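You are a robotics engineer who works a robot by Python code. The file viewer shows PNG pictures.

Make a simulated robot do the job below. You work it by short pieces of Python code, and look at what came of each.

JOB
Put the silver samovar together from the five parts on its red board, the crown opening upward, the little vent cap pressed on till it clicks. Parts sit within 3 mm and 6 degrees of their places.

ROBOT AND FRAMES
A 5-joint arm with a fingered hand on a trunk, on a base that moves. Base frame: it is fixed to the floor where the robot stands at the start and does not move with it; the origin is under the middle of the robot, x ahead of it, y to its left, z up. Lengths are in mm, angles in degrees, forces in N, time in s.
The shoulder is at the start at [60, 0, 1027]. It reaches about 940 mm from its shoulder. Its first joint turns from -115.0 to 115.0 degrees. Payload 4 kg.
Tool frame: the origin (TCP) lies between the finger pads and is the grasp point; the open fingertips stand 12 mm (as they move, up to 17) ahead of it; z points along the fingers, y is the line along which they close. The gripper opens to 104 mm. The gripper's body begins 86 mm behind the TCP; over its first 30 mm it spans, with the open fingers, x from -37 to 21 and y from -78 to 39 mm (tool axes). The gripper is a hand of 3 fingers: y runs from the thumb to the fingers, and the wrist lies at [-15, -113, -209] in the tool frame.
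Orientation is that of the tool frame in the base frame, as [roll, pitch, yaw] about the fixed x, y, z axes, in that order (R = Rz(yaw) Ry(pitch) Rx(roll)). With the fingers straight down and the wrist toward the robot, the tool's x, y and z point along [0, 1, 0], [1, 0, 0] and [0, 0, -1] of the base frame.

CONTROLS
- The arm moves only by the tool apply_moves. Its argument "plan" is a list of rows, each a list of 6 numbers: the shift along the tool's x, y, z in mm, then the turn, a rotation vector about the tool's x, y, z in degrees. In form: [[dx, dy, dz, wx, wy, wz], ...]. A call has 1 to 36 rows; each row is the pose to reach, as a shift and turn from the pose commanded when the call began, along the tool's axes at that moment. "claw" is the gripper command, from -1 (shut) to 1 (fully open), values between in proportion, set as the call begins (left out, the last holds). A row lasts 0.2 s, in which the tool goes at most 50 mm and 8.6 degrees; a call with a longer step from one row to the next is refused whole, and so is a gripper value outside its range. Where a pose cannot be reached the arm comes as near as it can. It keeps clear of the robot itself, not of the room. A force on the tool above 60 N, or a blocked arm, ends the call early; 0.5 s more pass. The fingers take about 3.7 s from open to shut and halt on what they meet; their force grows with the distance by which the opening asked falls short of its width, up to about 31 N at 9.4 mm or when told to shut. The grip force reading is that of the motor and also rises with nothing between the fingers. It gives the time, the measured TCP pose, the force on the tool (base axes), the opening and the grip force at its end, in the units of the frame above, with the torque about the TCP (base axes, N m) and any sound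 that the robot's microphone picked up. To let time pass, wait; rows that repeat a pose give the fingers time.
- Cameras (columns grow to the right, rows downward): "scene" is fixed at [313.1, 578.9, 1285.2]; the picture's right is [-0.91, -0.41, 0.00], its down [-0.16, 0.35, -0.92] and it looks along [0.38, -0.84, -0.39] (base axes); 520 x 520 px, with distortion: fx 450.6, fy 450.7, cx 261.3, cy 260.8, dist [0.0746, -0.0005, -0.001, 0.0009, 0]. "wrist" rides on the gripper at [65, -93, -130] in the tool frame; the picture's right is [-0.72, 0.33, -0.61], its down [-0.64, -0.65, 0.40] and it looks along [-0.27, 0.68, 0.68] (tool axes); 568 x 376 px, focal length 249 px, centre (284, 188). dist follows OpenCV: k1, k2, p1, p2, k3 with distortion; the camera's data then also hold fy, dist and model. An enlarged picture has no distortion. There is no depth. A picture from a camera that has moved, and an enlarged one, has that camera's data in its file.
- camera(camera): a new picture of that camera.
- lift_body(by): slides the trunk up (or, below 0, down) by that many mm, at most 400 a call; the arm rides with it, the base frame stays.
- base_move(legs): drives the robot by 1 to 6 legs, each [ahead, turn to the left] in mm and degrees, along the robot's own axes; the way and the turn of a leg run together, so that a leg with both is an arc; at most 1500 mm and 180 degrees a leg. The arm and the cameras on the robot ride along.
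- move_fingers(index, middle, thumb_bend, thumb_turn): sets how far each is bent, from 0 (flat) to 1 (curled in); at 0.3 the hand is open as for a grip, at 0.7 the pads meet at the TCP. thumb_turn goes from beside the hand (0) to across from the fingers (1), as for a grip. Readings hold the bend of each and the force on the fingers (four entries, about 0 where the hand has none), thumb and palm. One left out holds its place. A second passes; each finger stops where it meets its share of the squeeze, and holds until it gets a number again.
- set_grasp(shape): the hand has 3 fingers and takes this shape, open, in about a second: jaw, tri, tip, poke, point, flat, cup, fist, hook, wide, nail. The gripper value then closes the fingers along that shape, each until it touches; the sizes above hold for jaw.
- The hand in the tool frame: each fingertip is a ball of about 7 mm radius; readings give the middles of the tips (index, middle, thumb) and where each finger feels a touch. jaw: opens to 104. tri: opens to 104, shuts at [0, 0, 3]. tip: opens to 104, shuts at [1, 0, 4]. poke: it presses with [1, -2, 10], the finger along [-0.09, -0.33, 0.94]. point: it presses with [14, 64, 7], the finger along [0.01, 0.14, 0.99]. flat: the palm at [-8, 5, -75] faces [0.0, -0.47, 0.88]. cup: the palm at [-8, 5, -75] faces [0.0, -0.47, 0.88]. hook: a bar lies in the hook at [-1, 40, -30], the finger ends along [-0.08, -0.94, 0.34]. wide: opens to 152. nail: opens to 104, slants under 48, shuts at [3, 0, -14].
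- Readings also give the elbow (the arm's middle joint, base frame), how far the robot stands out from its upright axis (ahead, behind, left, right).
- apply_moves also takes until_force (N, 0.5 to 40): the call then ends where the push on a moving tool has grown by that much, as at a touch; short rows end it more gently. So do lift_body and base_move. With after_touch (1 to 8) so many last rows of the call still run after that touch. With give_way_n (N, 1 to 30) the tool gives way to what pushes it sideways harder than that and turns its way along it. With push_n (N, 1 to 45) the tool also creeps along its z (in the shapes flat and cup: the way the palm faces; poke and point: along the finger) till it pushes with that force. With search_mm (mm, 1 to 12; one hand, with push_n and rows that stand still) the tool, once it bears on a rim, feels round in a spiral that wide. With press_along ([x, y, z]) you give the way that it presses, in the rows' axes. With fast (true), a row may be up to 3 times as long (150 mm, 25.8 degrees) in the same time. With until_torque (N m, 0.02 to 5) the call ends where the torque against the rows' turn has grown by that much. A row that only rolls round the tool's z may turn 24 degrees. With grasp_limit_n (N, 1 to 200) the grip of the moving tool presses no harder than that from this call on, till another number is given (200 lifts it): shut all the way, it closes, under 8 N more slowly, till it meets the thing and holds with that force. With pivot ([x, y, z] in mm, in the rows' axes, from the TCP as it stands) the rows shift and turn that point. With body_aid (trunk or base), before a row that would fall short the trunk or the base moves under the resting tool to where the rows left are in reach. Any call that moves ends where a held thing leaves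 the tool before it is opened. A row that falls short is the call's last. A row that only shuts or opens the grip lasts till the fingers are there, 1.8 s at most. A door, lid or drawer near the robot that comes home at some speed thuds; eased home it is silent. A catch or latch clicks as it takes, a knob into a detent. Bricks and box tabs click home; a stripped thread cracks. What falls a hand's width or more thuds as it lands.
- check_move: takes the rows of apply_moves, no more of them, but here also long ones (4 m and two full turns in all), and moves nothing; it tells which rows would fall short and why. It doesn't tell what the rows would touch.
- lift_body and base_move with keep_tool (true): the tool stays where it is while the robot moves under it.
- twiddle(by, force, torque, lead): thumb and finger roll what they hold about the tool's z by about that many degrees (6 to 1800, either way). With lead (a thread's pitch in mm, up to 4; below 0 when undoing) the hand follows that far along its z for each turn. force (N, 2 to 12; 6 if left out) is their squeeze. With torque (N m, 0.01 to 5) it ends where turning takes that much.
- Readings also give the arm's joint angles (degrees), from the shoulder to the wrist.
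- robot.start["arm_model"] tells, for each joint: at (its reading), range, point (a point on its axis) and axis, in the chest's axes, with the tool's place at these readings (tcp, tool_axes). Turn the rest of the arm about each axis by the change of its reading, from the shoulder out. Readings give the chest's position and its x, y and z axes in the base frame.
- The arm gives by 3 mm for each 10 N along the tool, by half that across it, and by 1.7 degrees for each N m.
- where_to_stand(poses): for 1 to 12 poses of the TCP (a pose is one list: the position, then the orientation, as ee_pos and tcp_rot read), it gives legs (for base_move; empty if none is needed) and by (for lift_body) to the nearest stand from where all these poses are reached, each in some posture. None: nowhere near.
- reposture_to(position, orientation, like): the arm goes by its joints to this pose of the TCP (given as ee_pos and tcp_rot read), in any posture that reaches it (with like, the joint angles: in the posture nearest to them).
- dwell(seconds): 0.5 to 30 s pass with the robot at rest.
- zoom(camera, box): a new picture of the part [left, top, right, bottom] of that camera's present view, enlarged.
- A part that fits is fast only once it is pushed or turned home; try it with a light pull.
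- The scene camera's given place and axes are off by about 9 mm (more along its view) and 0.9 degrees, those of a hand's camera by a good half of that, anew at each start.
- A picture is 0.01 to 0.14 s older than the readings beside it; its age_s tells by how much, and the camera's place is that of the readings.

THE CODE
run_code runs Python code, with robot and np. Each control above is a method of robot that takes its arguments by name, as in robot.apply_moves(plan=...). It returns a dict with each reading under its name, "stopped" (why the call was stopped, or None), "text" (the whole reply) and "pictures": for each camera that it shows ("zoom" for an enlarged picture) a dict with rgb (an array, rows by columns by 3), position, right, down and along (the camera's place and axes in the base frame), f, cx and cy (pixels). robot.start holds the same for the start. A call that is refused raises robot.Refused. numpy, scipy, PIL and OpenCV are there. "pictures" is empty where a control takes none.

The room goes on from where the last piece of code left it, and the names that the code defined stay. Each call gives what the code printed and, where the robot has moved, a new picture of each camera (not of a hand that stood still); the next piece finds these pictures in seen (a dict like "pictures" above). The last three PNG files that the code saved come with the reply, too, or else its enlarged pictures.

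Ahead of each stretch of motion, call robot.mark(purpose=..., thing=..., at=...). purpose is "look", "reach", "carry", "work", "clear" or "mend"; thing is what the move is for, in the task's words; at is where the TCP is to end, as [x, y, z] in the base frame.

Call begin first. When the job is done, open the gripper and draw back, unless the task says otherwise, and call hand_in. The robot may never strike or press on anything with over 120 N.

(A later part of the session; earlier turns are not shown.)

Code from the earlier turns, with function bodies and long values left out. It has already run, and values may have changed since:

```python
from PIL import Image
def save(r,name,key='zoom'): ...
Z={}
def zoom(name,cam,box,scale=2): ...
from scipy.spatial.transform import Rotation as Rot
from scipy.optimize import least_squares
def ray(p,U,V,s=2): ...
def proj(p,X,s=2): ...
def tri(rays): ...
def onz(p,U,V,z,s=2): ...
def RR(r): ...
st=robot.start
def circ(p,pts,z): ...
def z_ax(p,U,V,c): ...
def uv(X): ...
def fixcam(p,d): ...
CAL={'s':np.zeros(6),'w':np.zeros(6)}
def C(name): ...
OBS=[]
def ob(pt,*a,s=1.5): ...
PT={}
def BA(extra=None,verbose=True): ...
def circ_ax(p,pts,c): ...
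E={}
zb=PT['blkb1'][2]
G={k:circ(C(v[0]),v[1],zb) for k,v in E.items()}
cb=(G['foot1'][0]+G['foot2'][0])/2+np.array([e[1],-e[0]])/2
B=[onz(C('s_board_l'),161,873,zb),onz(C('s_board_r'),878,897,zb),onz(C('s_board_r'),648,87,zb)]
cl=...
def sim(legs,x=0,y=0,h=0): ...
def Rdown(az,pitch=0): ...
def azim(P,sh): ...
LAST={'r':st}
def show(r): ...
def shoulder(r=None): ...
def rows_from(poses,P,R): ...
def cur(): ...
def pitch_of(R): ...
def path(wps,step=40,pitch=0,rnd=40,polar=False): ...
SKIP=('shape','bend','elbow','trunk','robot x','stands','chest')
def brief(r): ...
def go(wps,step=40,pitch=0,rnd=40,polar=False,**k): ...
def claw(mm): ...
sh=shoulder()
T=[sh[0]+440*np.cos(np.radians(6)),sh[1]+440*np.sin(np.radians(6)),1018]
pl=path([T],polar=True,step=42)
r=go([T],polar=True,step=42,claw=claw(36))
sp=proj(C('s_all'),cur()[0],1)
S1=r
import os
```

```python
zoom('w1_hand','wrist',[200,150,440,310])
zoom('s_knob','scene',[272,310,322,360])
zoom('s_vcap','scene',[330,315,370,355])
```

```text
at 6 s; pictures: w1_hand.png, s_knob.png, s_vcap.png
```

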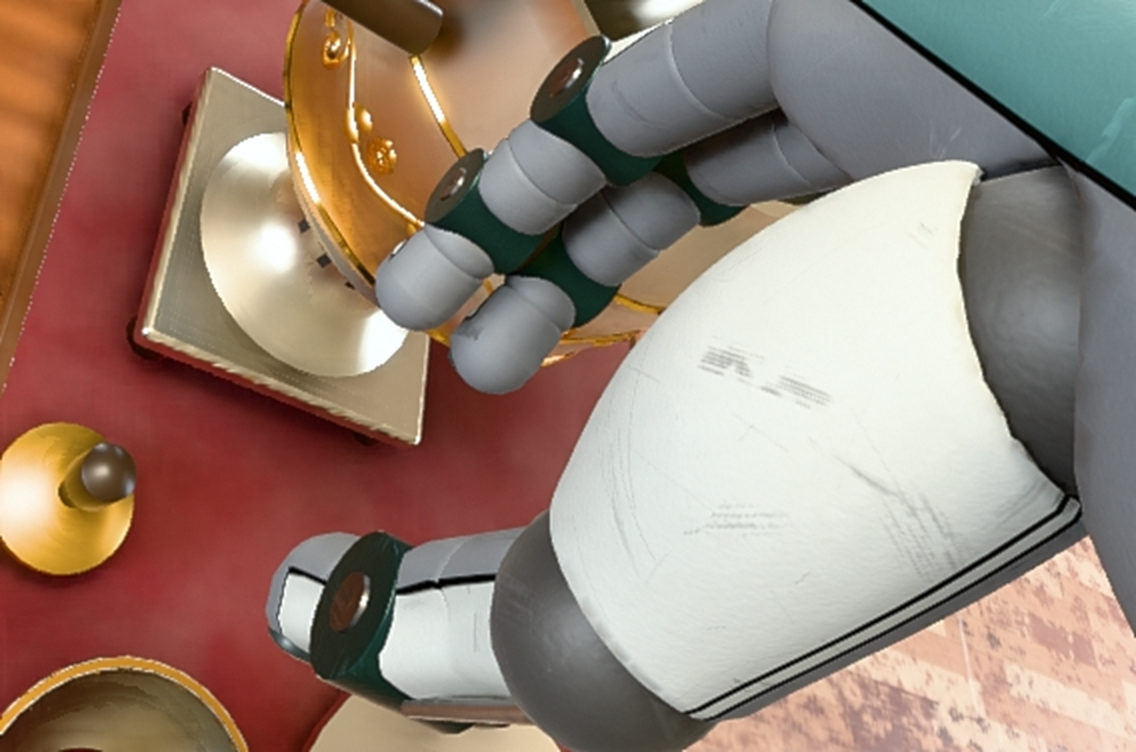

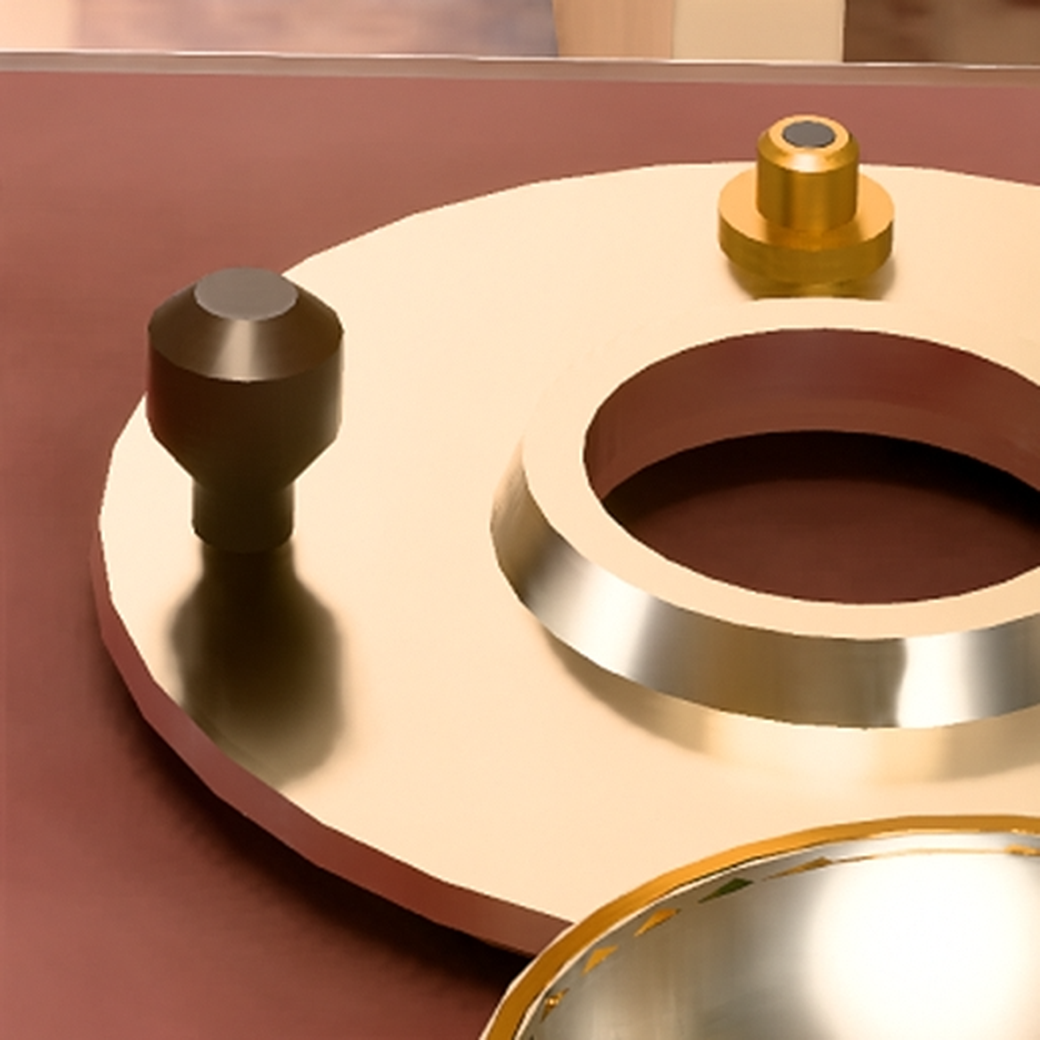

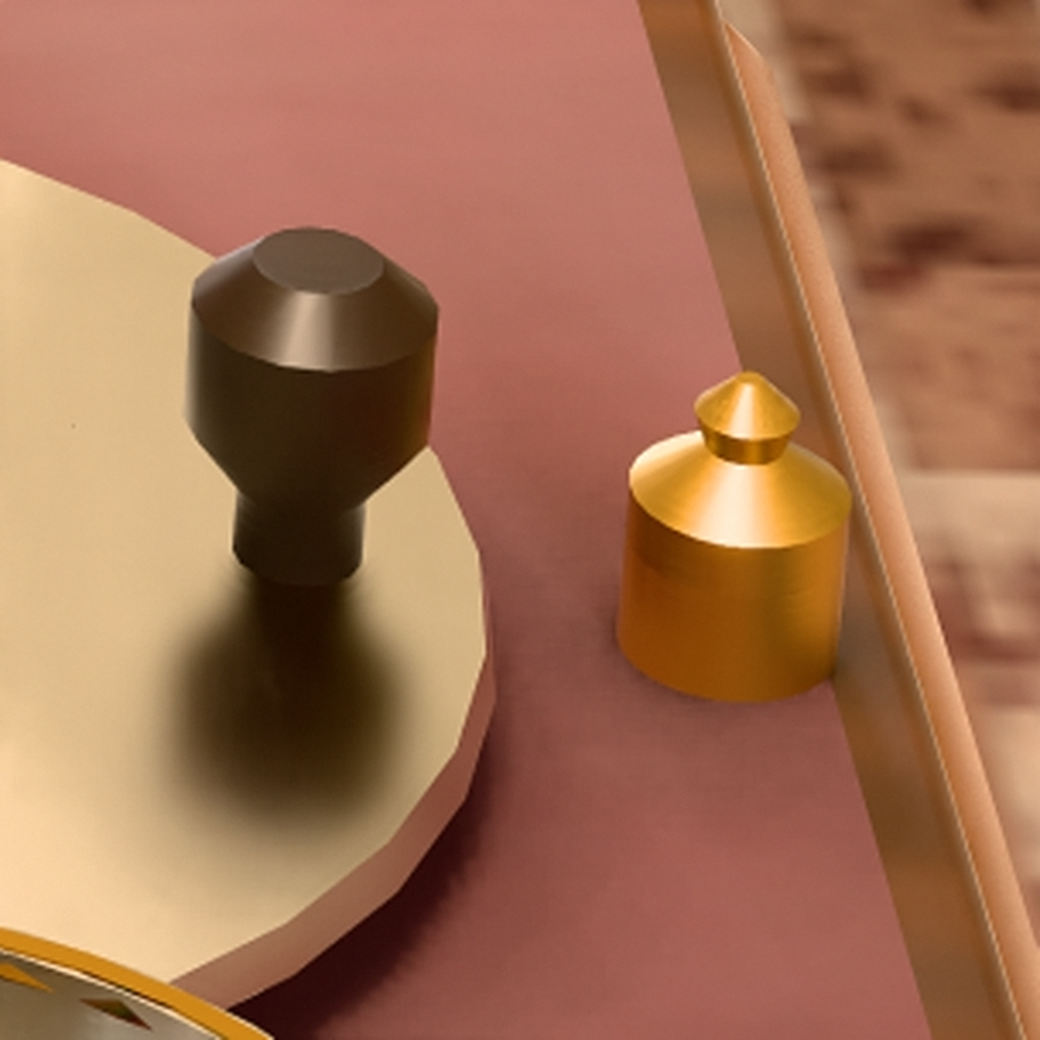

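```python
PAR={'cal_s':CAL['s'].copy(),'cal_w':CAL['w'].copy()}
RES={}
def par(n,v):
    if n not in PAR: PAR[n]=np.atleast_1d(np.array(v,float))
_cc={}
def cam(P,name):
    g=name.split('_')[0]
    d=P['cal_'+name[0]]+(P['j_'+g] if 'j_'+g in P else 0)
    key=(name,id(Z[name]),d.tobytes())
    if key not in _cc:
        if len(_cc)>5000:_cc.clear()
        _cc[key]=fixcam(Z[name],d)
    return _cc[key]
def C(name): return cam(PAR,name)
def jit(g):
    par('j_'+g,np.zeros(6));RES['j_'+g]=lambda P:P['j_'+g]/[.3,.3,.3,.08,.08,.08]
RES['prior']=lambda P:np.r_[P['cal_s']/[5,5,8,.6,.6,.6],P['cal_w']/[3,3,5,.35,.35,.35]]
def point(n,*a,s=1.5,init=None):
    o=[a[i:i+3] for i in range(0,len(a),3)]
    if n not in PAR: par(n,init if init is not None else tri([ray(C(k),u,v) for k,u,v in o])[0])
    for k,u,v in o: RES[n+'@'+k]=(lambda k,u,v:lambda P:(proj(cam(P,k),P[n])-(u,v))/s)(k,u,v)
TH=np.linspace(0,2*np.pi,361)
def ring(c,r,nrm=None):
    if nrm is None: a=np.array([1.,0,0]);b=np.array([0,1.,0])
    else:
        a=np.cross([0,1.,0],nrm);a/=np.linalg.norm(a);b=np.cross(nrm,a)
    return np.array(c)+r*(np.outer(np.cos(TH),a)+np.outer(np.sin(TH),b))
def cres(p,pts,c,r,nrm=np.array([0,0,1.])):
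    pts=np.array(pts,float);o=p['position']
    def g(q):
        d=np.outer((q[:,0]/2-p['cx'])/p['f'],p['right'])+np.outer((q[:,1]/2-p['cy'])/p['f'],p['down'])+p['along']
        X=o+d*(((c-o)@nrm)/(d@nrm))[:,None]
        return np.linalg.norm(X-c,axis=1)-r
    g0=g(pts);return g0/np.hypot(g(pts+[1,0])-g0,g(pts+[0,1])-g0)
def circle(ax,n,pic,pts,init=None,s=2):
    if n not in PAR: par(n,init if init is not None else circ_ax(C(pic),pts,PAR[ax])[0])
    RES[n+'@'+pic]=lambda P:cres(cam(P,pic),pts,np.r_[P[ax],P[n][0]],P[n][1])/s
def solve(free=None,keys=None,quiet=False):
    names=list(free or PAR);keys=list(keys or RES);sz=[len(PAR[n]) for n in names];ix=np.r_[0,np.cumsum(sz)]
    def un(x): P=dict(PAR);P.update({n:x[ix[i]:ix[i+1]] for i,n in enumerate(names)});return P
    def f(x): P=un(x);return np.concatenate([np.atleast_1d(RES[k](P)) for k in keys])
    s=least_squares(f,np.concatenate([PAR[n] for n in names]),loss='soft_l1',f_scale=2,x_scale='jac',max_nfev=40)
    PAR.update(un(s.x));sd=np.sqrt(np.diag(np.linalg.pinv(s.jac.T@s.jac)))
    global SD;SD={n:sd[ix[i]:ix[i+1]] for i,n in enumerate(names)}
    if not quiet:
        for n in names: print(n,PAR[n],'+-',SD[n])
    print('cost',s.cost,'dof',len(s.fun)-len(s.x),'bad',{k:round(float(np.abs(RES[k](PAR)).max()),1) for k in keys if np.abs(RES[k](PAR)).max()>2.5})
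def tipw(r,i): return np.array(r['ee_pos'])+RR(r)@np.array(r['fingertips'][i])
def known(n,X,s): RES['k_'+n]=lambda P:(P[n]-X)/s
jit('w');jit('w1')
for o in OBS: point(o[3],o[0],o[1],o[2],s=o[4],init=PT[o[3]])
for i in range(3): known('tip%d'%i,tipw(st,i),0.7)
point('vent0','w1_parts',1062,523,'s_knob',808,134)
point('t1_0','s1_hand',222,753,'w1_hand',418,289,s=3);point('t1_1','s1_hand',274,680,'w1_hand',495,350,s=3);point('t1_2','s1_hand',762,800,'w1_hand',333,597,s=4)
for i in range(3): known('t1_%d'%i,tipw(S1,i),0.6)
point('h1_ts','s1_hand',852,649,'w1_hand',347,603,s=2);point('h1_pip','s1_hand',51,399,'w1_hand',566,77,s=2);point('h1_dip','s1_hand',116,642,'w1_hand',451,186,s=2)
point('boardA','s_board_l',161,873,'w1_body',85,164)
point('boardB','s_board_r',878,897,init=B[1]);point('boardC','s_board_r',648,87,init=B[2])
par('zb',zb)
RES['board']=lambda P:np.r_[[(P[k][2]-P['zb'][0])/0.2 for k in('boardA','boardB','boardC','blkb1')],(P['boardA']-P['boardB'])@(P['boardC']-P['boardB'])/520/0.1]
par('body',cb);par('lid',cl[0]);par('crown',G['crownb'][0]);par('cap',G['capb'][0]);par('vcap',G['vcapb'][0]);par('knobF',[595.6,-148]);par('knobN',[489,-192])
circle('body','rim_o','s_body',[(62,440),(85,492),(170,540),(300,567),(450,574),(600,562),(760,520),(880,452),(913,395),(880,330),(780,282),(640,258),(330,277),(200,310),(100,372)],s=3)
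circle('body','rim_i','s_body',[(93,435),(115,485),(200,530),(320,552),(450,559),(600,545),(750,505),(860,440),(884,390),(850,330),(760,289),(640,268),(330,287),(200,325),(115,382)],s=3)
circle('body','rim_i','w1_body',[(680,480),(648,412),(620,335),(609,270),(612,210),(630,170),(660,149),(690,144),(750,157),(810,196),(870,250)])
circle('body','rim_o','w1_body',[(640,440),(605,350),(588,270),(590,200),(610,153),(645,130),(690,124),(750,143)])
circle('body','chim_i','s_body',[(348,172),(380,192),(460,200),(550,190),(602,160),(570,137),(490,128),(400,140)],s=4)
circle('body','chim_i','w1_body',[(963,225),(972,211),(1000,222),(1030,252),(1058,290),(995,315),(972,270)],s=4)
circle('lid','lid_hole','s_knob',[(584,455),(600,405),(660,360),(740,335),(830,328),(930,342),(1020,380),(605,510),(680,565),(770,596),(870,604),(960,596),(1030,572)])
circle('lid','lid_hole','w1_parts',[(795,500),(805,440),(835,392),(872,376),(915,395),(947,445),(958,505),(947,565),(915,610),(872,626),(830,605),(803,555)])
circle('lid','lid_rim','w_lid',[(160,69),(278,93),(378,134),(455,189),(514,259),(551,341),(566,432),(562,535),(535,645),(487,748)],init=[783,72])
circle('lid','lid_rim','s_knob',[(117,440),(99,520),(110,600),(152,684),(224,765),(325,838),(450,893),(413,214),(530,183),(655,164)])
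circle('lid','lid_rim','w1_parts',[(710,220),(670,265),(640,320),(617,385),(603,455),(598,530),(603,605),(618,675),(642,738),(1020,300),(1060,420),(1062,630),(1040,725)])
circle('lid','lid_colb','s_knob',[(491,520),(510,590),(580,660),(690,710),(860,729),(1000,720)]);circle('lid','lid_colb','w1_parts',[(743,510),(755,430),(795,360),(850,336),(755,580),(800,650),(855,671)])
circle('lid','lid_colt','s_knob',[(523,455),(545,520),(620,585),(740,626),(880,639),(1000,628)]);circle('lid','lid_colt','w1_parts',[(775,505),(790,420),(825,365),(870,347),(785,575),(825,640),(872,659)])
circle('lid','lid_holeb','s_knob',[(605,498),(660,463),(740,438),(830,430),(920,442),(1000,470)],init=[779,25]);RES['hb']=lambda P:(P['lid_holeb'][1]-P['lid_hole'][1])/0.1
circle('crown','crown_b',*E['crownb'],init=[zb,29]);circle('cap','cap_b',*E['capb'],init=[zb,20])
circle('vcap','vcap_b','s_vcap',[(617,635),(635,668),(680,693),(735,702),(790,697),(830,680)],init=[zb,8.5])
circle('vcap','vcap_t','s_vcap',[(629,480),(645,513),(690,540),(745,549),(800,543),(838,523),(852,495),(660,445),(825,455)],init=[zb+14,8.5]);RES['vb']=lambda P:(P['vcap_b'][1]-P['vcap_t'][1])/0.05
RES['onboard']=lambda P:np.array([(P[k][0]-P['zb'][0])/0.2 for k in('crown_b','cap_b','vcap_b')])
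circle('crown','crown_thr','s_crown',[(302,570),(330,520),(400,482),(490,469),(600,487),(675,540),(699,600)])
circle('crown','crown_thr','w1_parts',[(181,470),(197,390),(250,320),(320,295),(385,322),(422,410),(405,500),(355,565),(285,589),(220,565),(190,520)])
circle('crown','crown_rim','s_crown',[(129,410),(165,510),(260,600),(400,655),(560,670),(720,645),(850,565),(893,470),(860,350),(740,262),(480,202),(300,232),(175,300)],s=5)
circle('crown','crown_rim','w1_parts',[(108,480),(135,350),(210,243),(300,177),(380,161),(480,195),(560,295),(584,420),(555,560),(470,685),(330,749),(200,705),(130,610)],s=5)
circle('cap','cap_rim','s_cap',[(237,600),(262,690),(380,772),(525,796),(670,773),(790,690),(821,600),(790,520),(700,452),(350,452),(265,520)],s=3)
circle('cap','cap_rim','w1_cap',[(150,530),(170,450),(220,405),(285,393),(345,412),(414,560),(385,625),(335,665),(280,675),(210,650),(165,595)])
circle('cap','cap_kt','s_cap',[(414,275),(430,312),(480,340),(527,345),(580,338),(625,310),(639,275)]);circle('cap','cap_kt','w1_cap',[(320,487),(335,447),(372,431),(408,450),(421,490),(405,527),(368,542),(333,524)])
circle('knobF','kF_t','s_knob',[(194,294),(212,274),(246,267),(282,275),(298,293),(280,313),(246,320),(210,313)])
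circle('knobF','kF_c','s_knob',[(148,335),(165,362),(205,378),(248,381),(295,374),(332,355),(344,332)])
circle('knobF','kF_n','s_knob',[(192,528),(207,546),(243,554),(280,546),(294,527)])
circle('knobN','kN_t','s_vcap',[(254,257),(275,235),(318,227),(365,238),(384,263),(362,286),(318,293),(272,281)])
circle('knobN','kN_c','s_vcap',[(191,305),(210,340),(260,364),(320,371),(380,366),(425,345),(439,318)])
circle('knobN','kN_n','s_vcap',[(233,548),(252,574),(298,584),(345,578),(362,558)])
RES['knobs']=lambda P:np.r_[((P['knobF']+P['knobN'])/2-P['lid'])/0.1,(P['kF_t']-P['kN_t'])/0.1,(P['kF_c']-P['kN_c'])/0.1]
import time;t0=time.time();solve();print(time.time()-t0)
for n in PAR:
    if n[:2] in('h1','t1'): print(n,RR(S1).T@(PAR[n]-S1['ee_pos']))
print('knob cyl low',z_ax(C('s_vcap'),308,415,PAR['knobN']),z_ax(C('s_knob'),244,418,PAR['knobF']),'vcap top',z_ax(C('s_vcap'),750,374,PAR['vcap']))
```

```text
cal_s [ 4.02  8.94 -4.11 -0.01 -0.55  0.37] +- [1.05 0.86 1.98 0.06 0.08 0.06]
cal_w [-4.76 -2.72  2.58 -0.31  0.1   0.21] +- [0.52 0.51 0.76 0.11 0.12 0.09]
j_w [-0.28 -0.1   0.21  0.03 -0.05  0.03] +- [0.32 0.29 0.32 0.08 0.08 0.07]
j_w1 [ 0.23  0.08 -0.2  -0.05  0.05 -0.02] +- [0.31 0.29 0.31 0.08 0.08 0.07]
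vent0 [ 562.85 -221.11  795.88] +- [0.52 0.81 0.72]
blk0 [ 680.5  -158.65  791.62] +- [0.67 0.91 0.82]
blk1 [ 650.62 -170.46  791.64] +- [0.62 0.88 0.81]
blk2 [ 662.61 -200.24  791.75] +- [0.65 0.9  0.84]
blk3 [ 692.4  -188.46  791.62] +- [0.7  0.93 0.84]
blkb1 [ 650.58 -170.51  772.39] +- [0.63 0.91 0.82]
h_thumbscrew [ 549.36 -294.16 1037.43] +- [0.55 0.98 0.81]
h_ipip [ 633.67 -344.04 1054.76] +- [1.11 2.1  1.02]
h_idip [ 639.91 -351.05 1030.66] +- [1.08 2.05 1.05]
h_mcp [ 555.28 -308.53 1068.51] +- [1.04 2.91 1.87]
tip0 [ 639.85 -359.28 1015.67] +- [0.56 0.69 0.62]
tip1 [ 630.9  -374.63 1014.29] +- [0.57 0.66 0.56]
tip2 [ 538.54 -298.09 1016.12] +- [0.71 0.61 0.58]
t1_0 [ 520.18   44.25 1014.12] +- [0.43 0.47 0.42]
t1_1 [ 521.58   27.12 1014.44] +- [0.43 0.51 0.42]
t1_2 [ 469.83   34.71 1014.46] +- [0.43 0.48 0.44]
h1_ts [ 459.58   42.88 1034.82] +- [0.47 0.59 0.51]
h1_pip [ 532.92   55.93 1052.6 ] +- [0.53 0.61 0.48]
h1_dip [ 527.39   53.25 1027.94] +- [0.53 0.64 0.51]
boardA [862.26 168.44 772.53] +- [1.27 1.13 0.82]
boardB [376.65 -24.83 772.53] +- [0.64 0.89 0.83]
boardC [ 488.65 -306.21  772.53] +- [0.64 1.35 0.83]
zb [772.55] +- [0.81]
body [697.32  -0.66] +- [0.77 0.68]
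lid [ 541.64 -169.33] +- [0.48 0.75]
crown [482.37 -37.  ] +- [0.47 0.63]
cap [560.75  21.22] +- [0.51 0.66]
vcap [ 457.86 -208.74] +- [0.5  0.99]
knobF [ 595.38 -147.53] +- [0.53 0.78]
knobN [ 488.03 -191.09] +- [0.48 0.76]
rim_o [996.82  70.69] +- [0.49 0.28]
rim_i [997.05  65.64] +- [0.49 0.27]
chim_i [1038.72   19.78] +- [0.51 0.35]
lid_hole [791.37  25.01] +- [0.72 0.09]
lid_rim [783.17  72.38] +- [0.74 0.17]
lid_colb [782.88  33.8 ] +- [0.75 0.16]
lid_colt [791.22  31.02] +- [0.73 0.17]
lid_holeb [779.66  25.02] +- [0.75 0.13]
crown_b [772.4   29.33] +- [0.81 0.28]
cap_b [773.15  19.86] +- [0.8  0.17]
vcap_b [772.55   8.52] +- [0.83 0.09]
vcap_t [786.51   8.52] +- [0.81 0.08]
crown_thr [792.21  24.4 ] +- [0.79 0.12]
crown_rim [816.7   46.43] +- [0.75 0.21]
cap_rim [784.98  23.82] +- [0.76 0.09]
cap_kt [816.82   8.92] +- [0.69 0.08]
kF_t [809.53   4.95] +- [0.68 0.08]
kF_c [805.35   9.45] +- [0.7 0.1]
kF_n [783.28   4.98] +- [0.76 0.14]
kN_t [809.56   4.92] +- [0.68 0.07]
kN_c [805.32   9.45] +- [0.69 0.1 ]
kN_n [783.52   4.95] +- [0.75 0.12]
cost 104.11887548118366 dof 300 bad {'tip2@w_hand': 3.6, 'lid_rim@s_knob': 3.1, 'onboard': 3.0}
10.916419744491577
t1_0 [ 6.8  25.43  4.17]
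t1_1 [-10.38  25.57   3.85]
t1_2 [  0.97 -25.48   3.65]
h1_ts [  9.88 -35.03 -16.74]
h1_pip [ 17.52  39.13 -34.26]
h1_dip [15.25 33.33 -9.62]
knob cyl low (np.float64(795.763474470205), np.float64(0.07178928088555593)) (np.float64(795.5668258582987), np.float64(0.021891357109993185)) vcap top (np.float64(796.9116444543893), np.float64(0.029101984195256))
at 6 s; pictures: none, as the robot has not moved
```

```python
def tcp_for(xy,z,off=(-2,1.5),pitch=0):
    P=np.r_[xy,z].astype(float)
    for _ in range(4):
        R=Rdown(azim(P,shoulder()),pitch);P=np.r_[np.array(xy)-(R@np.r_[off,0][:3])[:2],z]
    return P
def zat(name,X,half):
    """enlarged picture about a 3D point, half = half width in mm"""
    if name[0]=='s':
        p=C('s_all');c=proj(p,X,1);d=(np.array(X)-p['position'])@p['along'];h=max(half*p['f']/d,12)
        b=[c[0]-h,c[1]-h,c[0]+h,c[1]+h];camn='scene';Wd,Hd=520,520
    else:
        p=fixcam(robot.camera(camera='wrist')['pictures']['wrist'],PAR['cal_w']);c=proj(p,X,1);d=(np.array(X)-p['position'])@p['along'];h=min(half*p['f']/d,188)
        b=[c[0]-h*1.51,c[1]-h,c[0]+h*1.51,c[1]+h];camn='wrist';Wd,Hd=568,376
    b=np.array(b);b[[0,2]]+=max(0,-b[0])-max(0,b[2]-Wd);b[[1,3]]+=max(0,-b[1])-max(0,b[3]-Hd)
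    return zoom(name,camn,[int(round(max(v,0))) for v in b])
import cv2
def overlay(name,rings=(),pts=(),col=(0,255,0)):
    im=np.array(Image.fromarray(Z[name]['rgb']).resize((Z[name]['rgb'].shape[1]*2,Z[name]['rgb'].shape[0]*2),Image.LANCZOS));p=C(name)
    for rg in rings:
        for q in proj(p,ring(*rg))[::6]: cv2.circle(im,(int(round(q[0]-.5)),int(round(q[1]-.5))),1,col,-1)
    for X in pts:
        q=proj(p,X);cv2.drawMarker(im,(int(q[0]),int(q[1])),(0,255,255),cv2.MARKER_CROSS,14,1)
    Image.fromarray(im).save(name+'.png')
def RG(ax,n,d=(0,0,0)): return (np.r_[PAR[ax],PAR[n][0]]+d,PAR[n][1])
Tg=tcp_for(PAR['knobF'],796)
robot.mark(purpose='reach',thing='samovar lid',at=[float(v) for v in Tg])
r=go([Tg+[-8,8,90],Tg+[0,0,32]],pitch=1.5,claw=claw(30),rnd=60)
S2=r
K=np.r_[PAR['knobF'],815]
zat('s2_a',K,55);zat('w2_a',K,50);zat('w2_b',np.r_[PAR['lid'],790],95)
rg=[RG('knobF','kF_t'),RG('knobN','kN_t'),RG('lid','lid_hole'),RG('lid','lid_rim'),RG('vcap','vcap_t')]
for n in('s2_a','w2_a','w2_b'): overlay(n,rg,[tipw(r,i) for i in range(3)]+[PAR['vent0']])
```

```text
t: 8.0 | ee_pos: [595.3, -146.0, 829.8] | tcp_rot: [-178.2, 0.0, 74.3] | force: [0.3, 0.1, -0.2] | wrist_torque: [0.01, -0.03, -0.01] | opening: 30.6 | grasp_force: 0.2 | finger forces: [0.1, 0.0, 0.0, 0.1, 0.0, 0.1] | fingertips: [[5.8, 22.2, 5.0], [-11.6, 22.4, 4.1], [1.0, -23.4, 2.9]] | joint angles: [4.5, 29.9, 0.0, 113.0, 0.0, 1.9, 0.1] | joints allow a turn about the tool's z of: [0.0, 0.0] | stopped: None
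at 8 s; pictures: scene, wrist, s2_a.png, w2_a.png, w2_b.png
```

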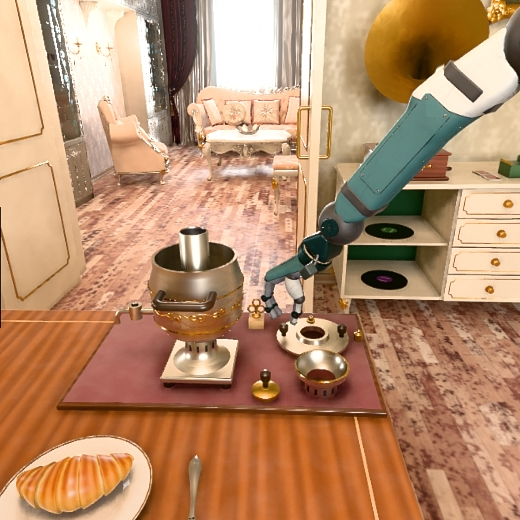

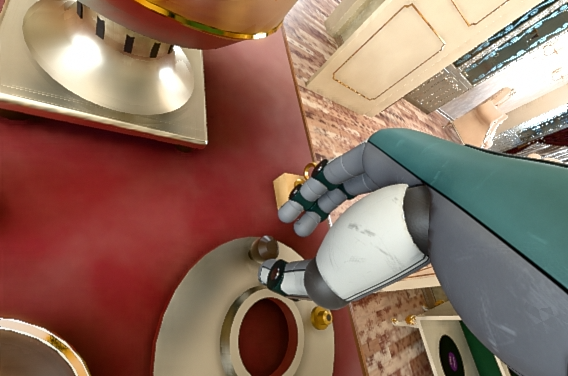

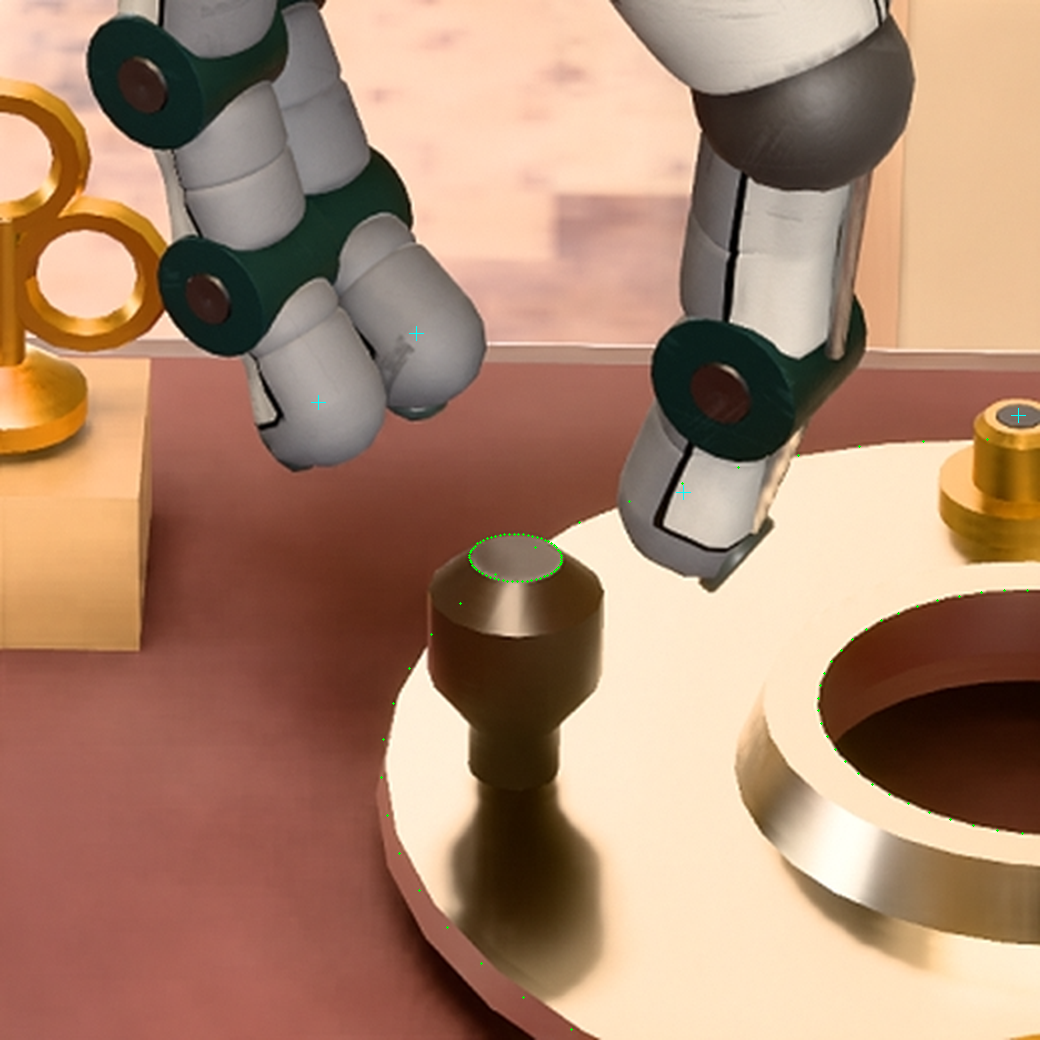

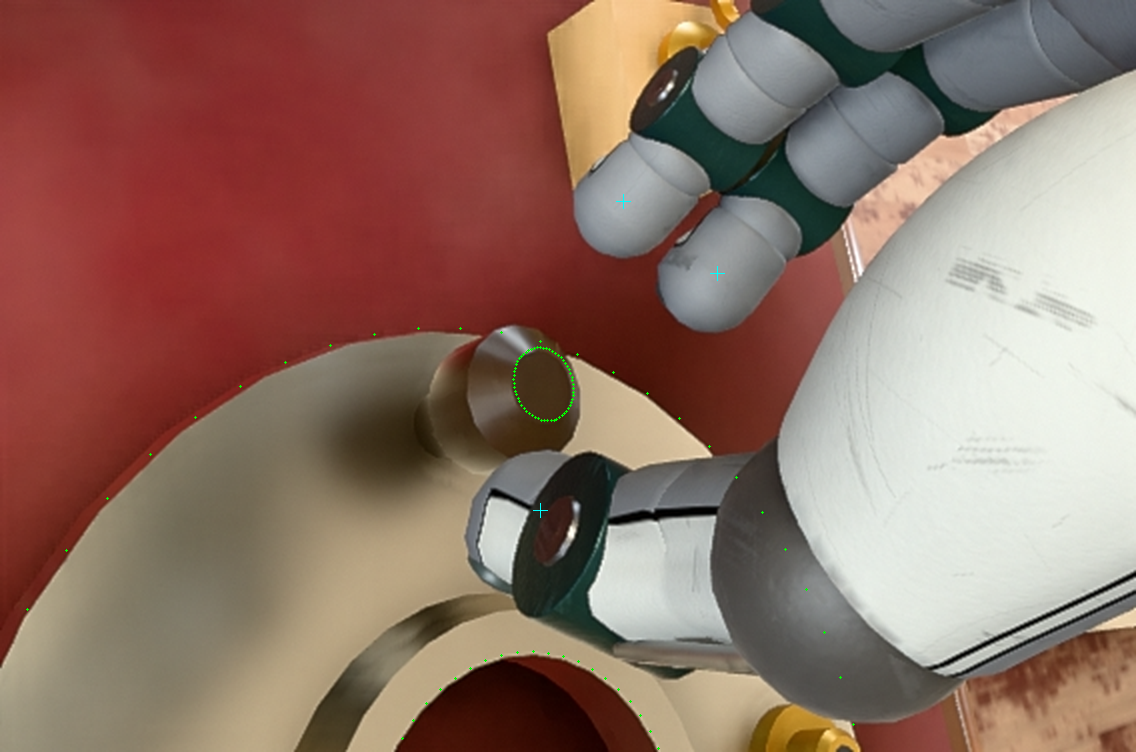

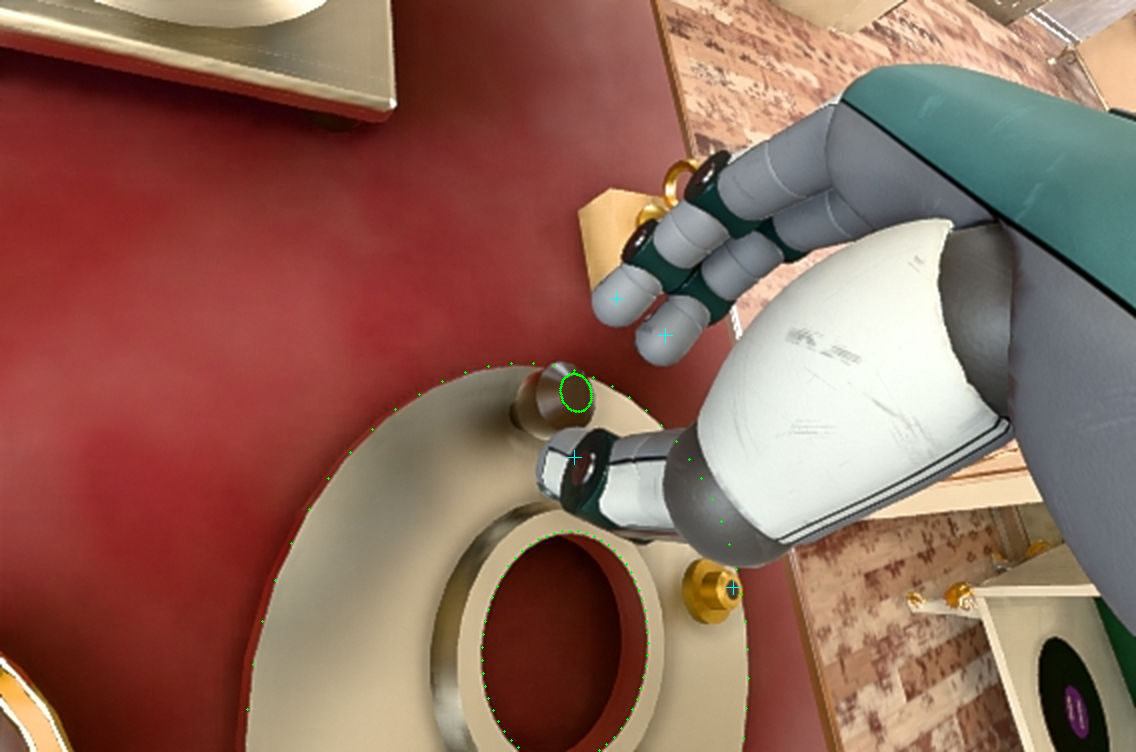

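```python
Tg=tcp_for(PAR['knobF'],795.3,off=(-2.5,1.3))
r=go([Tg],step=12,pitch=0.2,until_force=5)
if r['stopped'] is None:
    r=brief(robot.apply_moves(plan=[[0]*6],claw=-1))
S3=r
K=np.r_[PAR['knobF'],800]
zat('s3_a',K,40);zat('w3_a',K,40)
for n in('s3_a','w3_a'): overlay(n,rg,[tipw(r,i) for i in range(3)]+[PAR['vent0']])
```

```text
t: 9.8 | ee_pos: [594.0, -144.5, 796.0] | tcp_rot: [-179.6, -0.1, 74.3] | force: [-0.1, 0.5, 4.7] | wrist_torque: [0.07, 0.1, 0.03] | opening: 30.9 | grasp_force: 0.1 | finger forces: [0.0, 0.0, 0.0, 0.0, 4.4, 0.0] | fingertips: [[5.8, 22.2, 5.0], [-11.6, 22.4, 4.1], [1.0, -23.4, 2.9]] | touch: [-, -, [4.0, -26.7, 12.1]] | joint angles: [4.4, 34.0, 0.0, 114.1, 0.0, -4.7, 0.2] | joints allow a turn about the tool's z of: [0.0, 0.0] | stopped: None
t: 11.7 | ee_pos: [595.1, -145.6, 795.6] | tcp_rot: [179.9, 0.1, 74.4] | force: [0.4, 1.6, 2.4] | mean force: [-1.0, 0.57, 4.61] | wrist_torque: [0.04, -0.04, 0.09] | opening: 9.0 | grasp_force: 23.5 | finger forces: [34.3, 33.7, 0.0, 0.0, 29.4, 0.1] | fingertips: [[4.8, 6.8, 2.7], [-12.9, 10.4, 2.3], [0.9, -10.0, 0.7]] | touch: [[2.8, 6.6, 1.2], [-8.9, 7.9, 5.1], [0.1, -7.0, 2.9]] | joint angles: [4.4, 34.1, 0.0, 114.5, 0.0, -5.6, 0.0] | joints allow a turn about the tool's z of: [0.0, 0.0] | stopped: None
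at 12 s; pictures: scene, wrist, s3_a.png, w3_a.png
```

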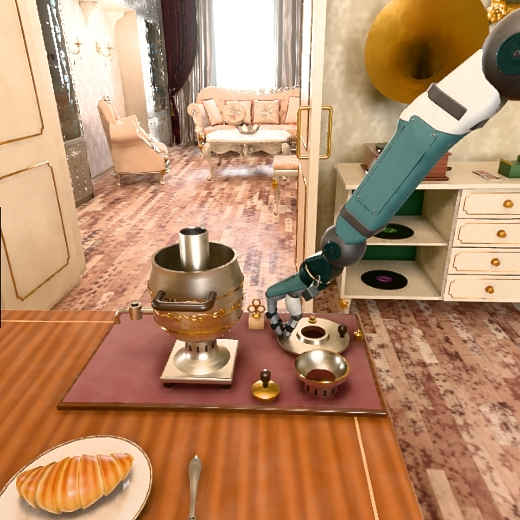

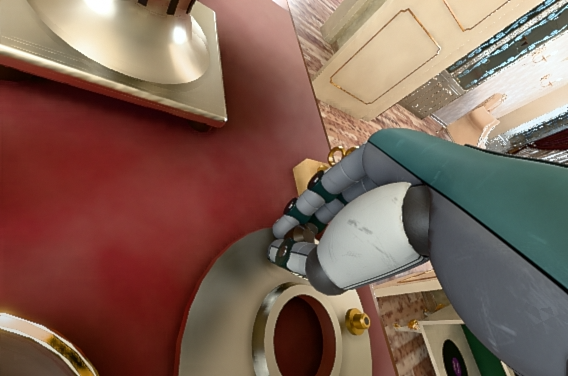

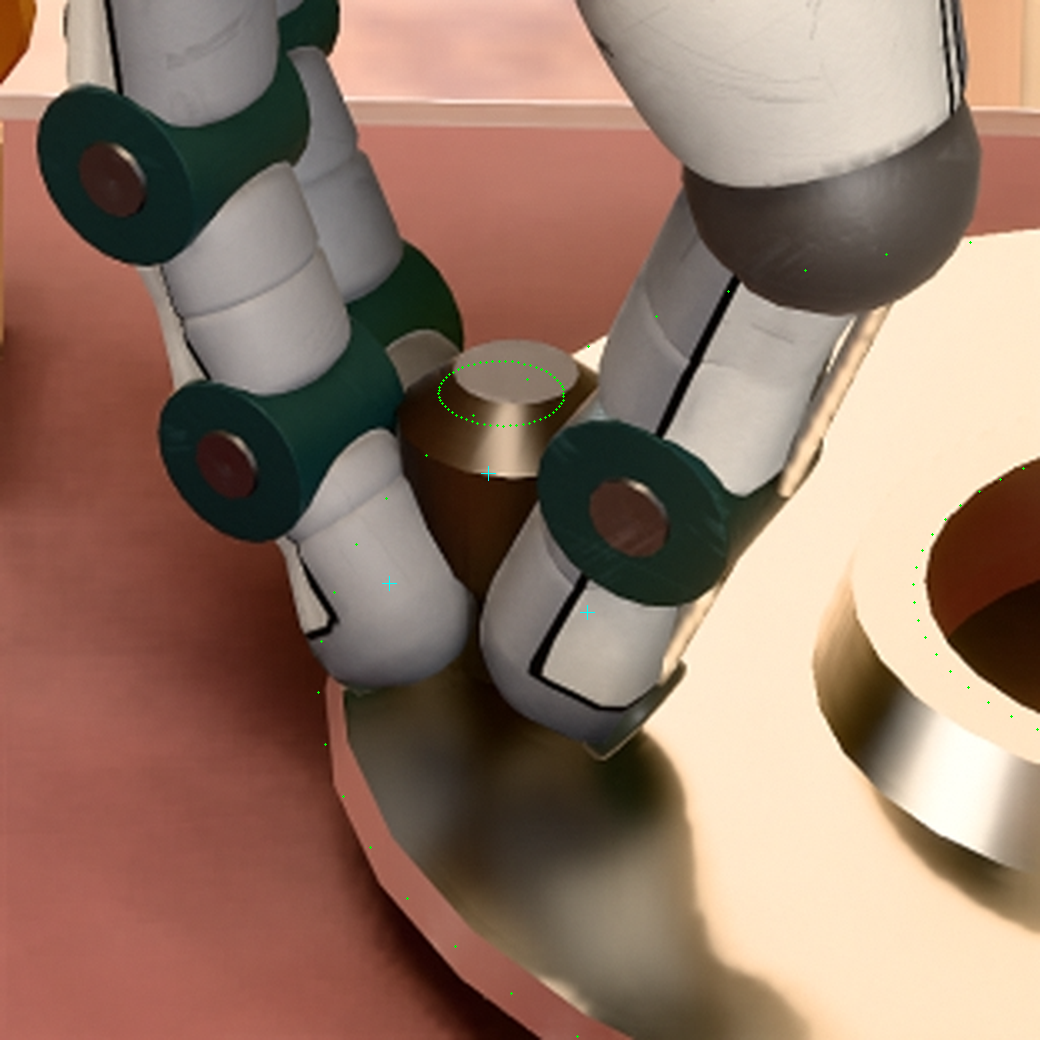

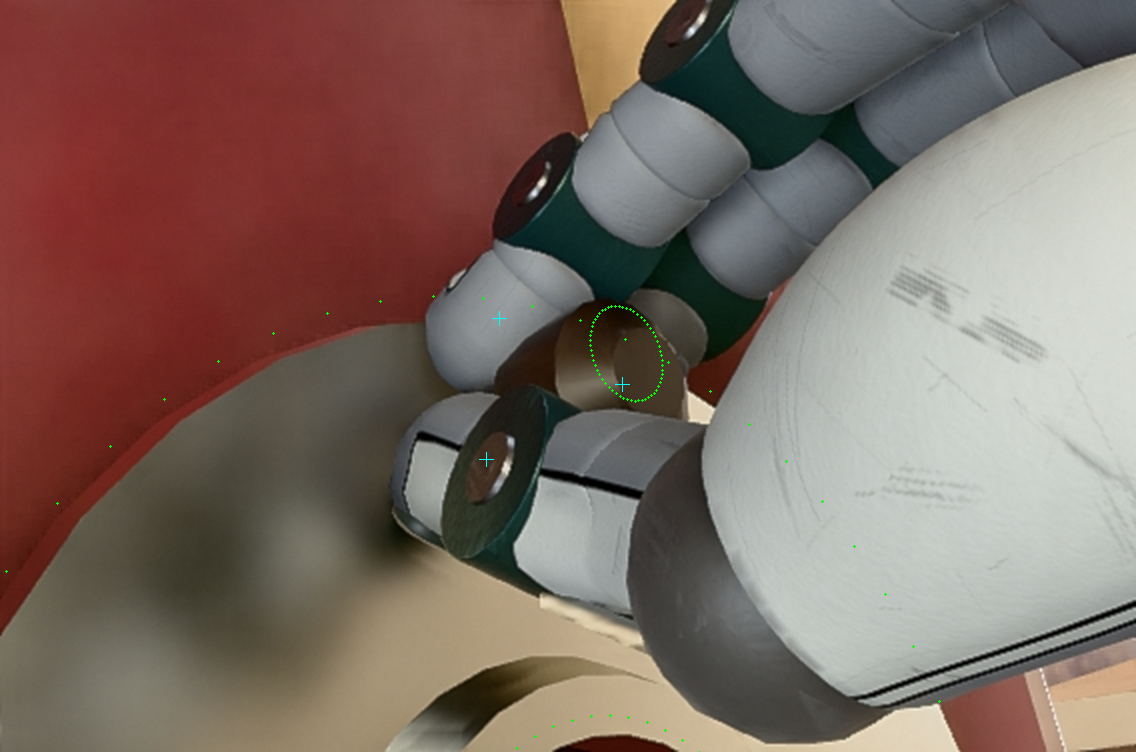

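```python
robot.mark(purpose='carry',thing='samovar lid',at=[742,40,1013])
P,R=cur()
r=go([P+[0,0,25]],step=12)
S4=r
L0=np.r_[PAR['lid'],791.3]+[-1,-3,25]
zat('s4_a',L0,85);zat('w4_a',L0,60)
d=(-1,-3,25)
rg=[RG('knobF','kF_t',d),RG('knobN','kN_t',d),RG('lid','lid_hole',d),RG('lid','lid_rim',d)]
for n in('s4_a','w4_a'): overlay(n,rg,[PAR['vent0']+d])
```

```text
t: 13.7 | ee_pos: [595.0, -145.0, 819.0] | tcp_rot: [-179.9, 0.0, 74.3] | force: [-0.4, 1.0, -1.4] | wrist_torque: [-0.01, -0.1, 0.01] | opening: 5.4 | grasp_force: 31.1 | finger forces: [0.0, 61.2, 0.1, 0.0, 33.2, 0.0] | fingertips: [[6.3, 0.0, 1.0], [-9.9, 13.1, 3.3], [0.5, -7.9, 1.3]] | touch: [-, [-7.8, 10.6, 5.2], [1.2, -5.5, 0.9]] | joint angles: [4.5, 30.7, 0.0, 114.5, 0.0, -2.1, 0.0] | joints allow a turn about the tool's z of: [0.0, 0.0] | stopped: None
at 14 s; pictures: scene, wrist, s4_a.png, w4_a.png
```

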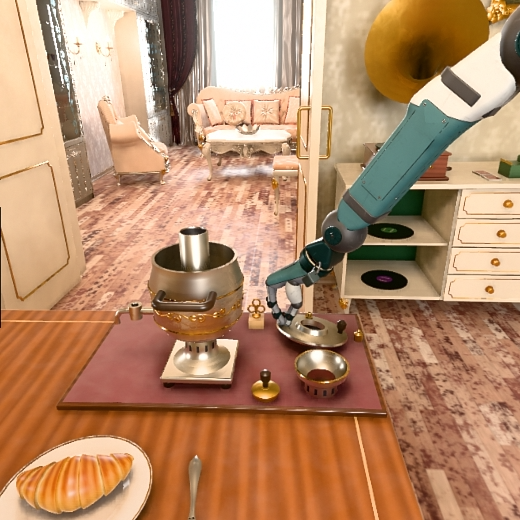

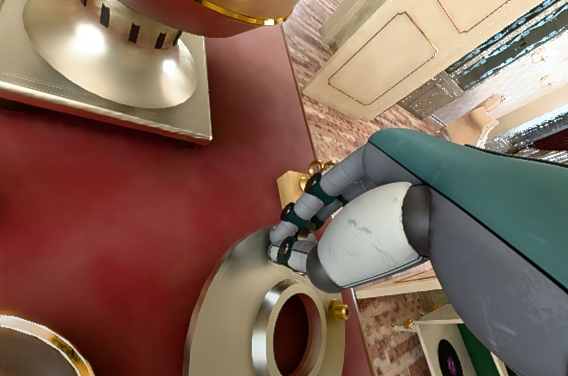

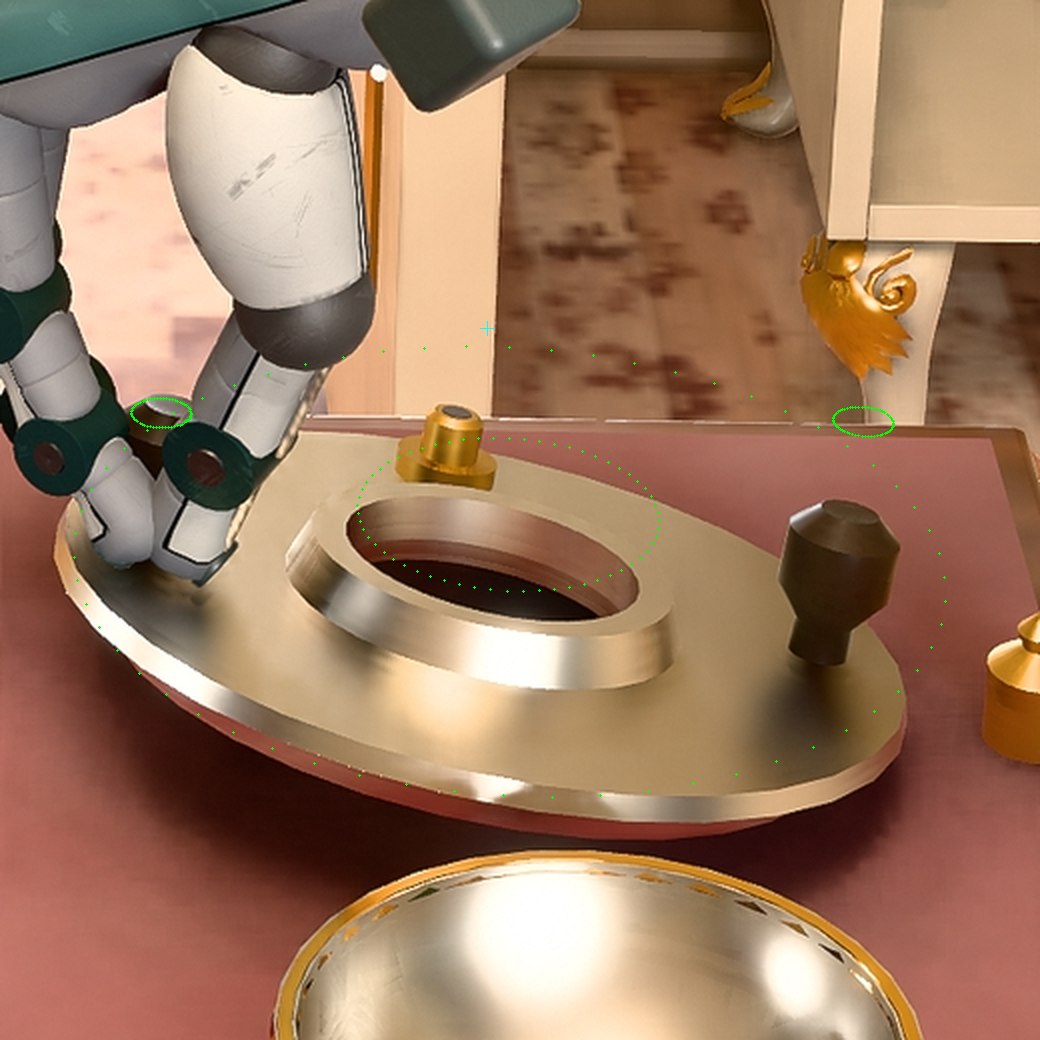

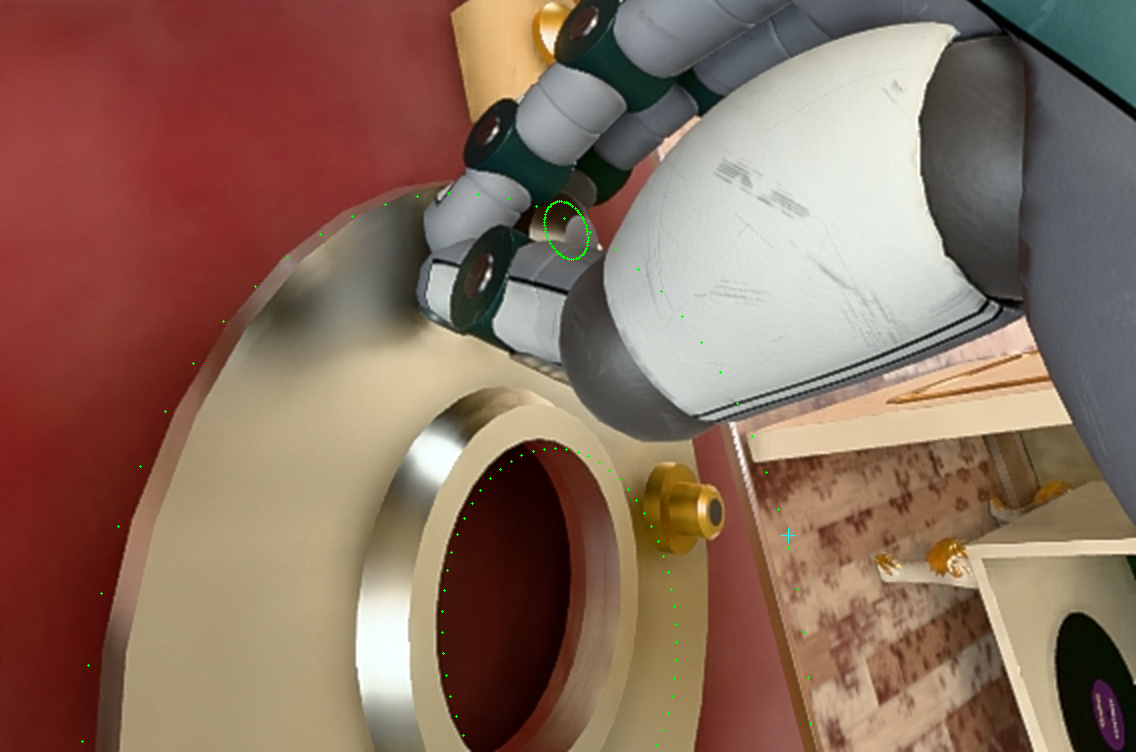

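```python
ang0=np.arctan2(*(PAR['knobF']-PAR['lid'])[::-1])
Rz0=Rot.from_rotvec([0,0,ang0]).as_matrix()
O0=np.r_[PAR['lid'],783.2]
VENT_L=Rz0.T@(PAR['vent0']-O0);print('vent in lid frame',VENT_L,np.degrees(ang0))
LIDP={'vent':VENT_L,'kF':np.array([58,0,26.3]),'kN':np.array([-58,0,26.3])}
LIDC={'hole':(8.15,25.0),'colt':(8.1,31.0),'colb':(-0.1,33.85),'rim':(0,72.0),'holeb':(-3.6,25.0)}
def fit_rigid(x0,pts=(),circs=(),prior=None):
    def f(x):
        R=Rot.from_rotvec(np.radians([x[3],x[4],0])).as_matrix()@Rot.from_rotvec(np.radians([0,0,x[5]])).as_matrix();r=[]
        for L,pic,u,v in pts: r.append((proj(C(pic),x[:3]+R@L)-(u,v))/1.5)
        for (z,rad),pic,q in circs: r.append(cres(C(pic),q,x[:3]+R[:,2]*z,rad,R[:,2])/2)
        r.append((x-x0)/(prior if prior is not None else 100))
        return np.concatenate(r)
    x0=np.array(x0,float);s=least_squares(f,x0,loss='soft_l1',f_scale=2)
    print('fit',s.x,'+-',np.sqrt(np.diag(np.linalg.pinv(s.jac.T@s.jac))),'rms',np.sqrt(np.mean(s.fun**2)))
    x=s.x;return x,Rot.from_rotvec(np.radians([x[3],x[4],0])).as_matrix()@Rot.from_rotvec(np.radians([0,0,x[5]])).as_matrix()
x,Rl=fit_rigid([540,-172,797,0,0,22],pts=[(LIDP['vent'],'s4_a',457,412),(LIDP['vent'],'w4_a',714,512),(LIDP['kN'],'s4_a',848,512)],
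 circs=[(LIDC['hole'],'s4_a',[(347,528),(380,501),(440,496),(530,511),(610,550),(639,590),(610,615),(550,620),(460,603),(385,570)]),(LIDC['hole'],'w4_a',[(437,630),(455,530),(495,460),(540,439),(595,480),(621,570),(605,665),(560,735),(455,720)])])
print('lowest skirt',(ring(x[:3]-Rl[:,2]*10.7,64,Rl[:,2]))[:,2].min(),'knob',x[:3]+Rl@LIDP['kF'],'to vent cap',np.linalg.norm(x[:2]-PAR['vcap']))
k3=tri([ray(C('s3_a'),516,371),ray(C('w3_a'),650,377)]);print(k3,RR(S3).T@(k3[0]-S3['ee_pos']))
```

```text
vent in lid frame [  0.2  -55.95  12.68] 22.079065633916052
fit [ 544.93 -173.02  797.93   12.55   -6.28   24.59] +- [0.2  0.44 0.36 0.25 0.25 0.26] rms 1.7551851990800524
lowest skirt 772.0283411247159 knob [ 594.22 -155.79  834.4 ] to vent cap 94.1146413769822
(array([ 595.27, -151.81,  808.77]), [0.6920013604311835, 0.6920013604310716]) [ -5.96   1.85 -13.16]
at 14 s; pictures: none, as the robot has not moved
```

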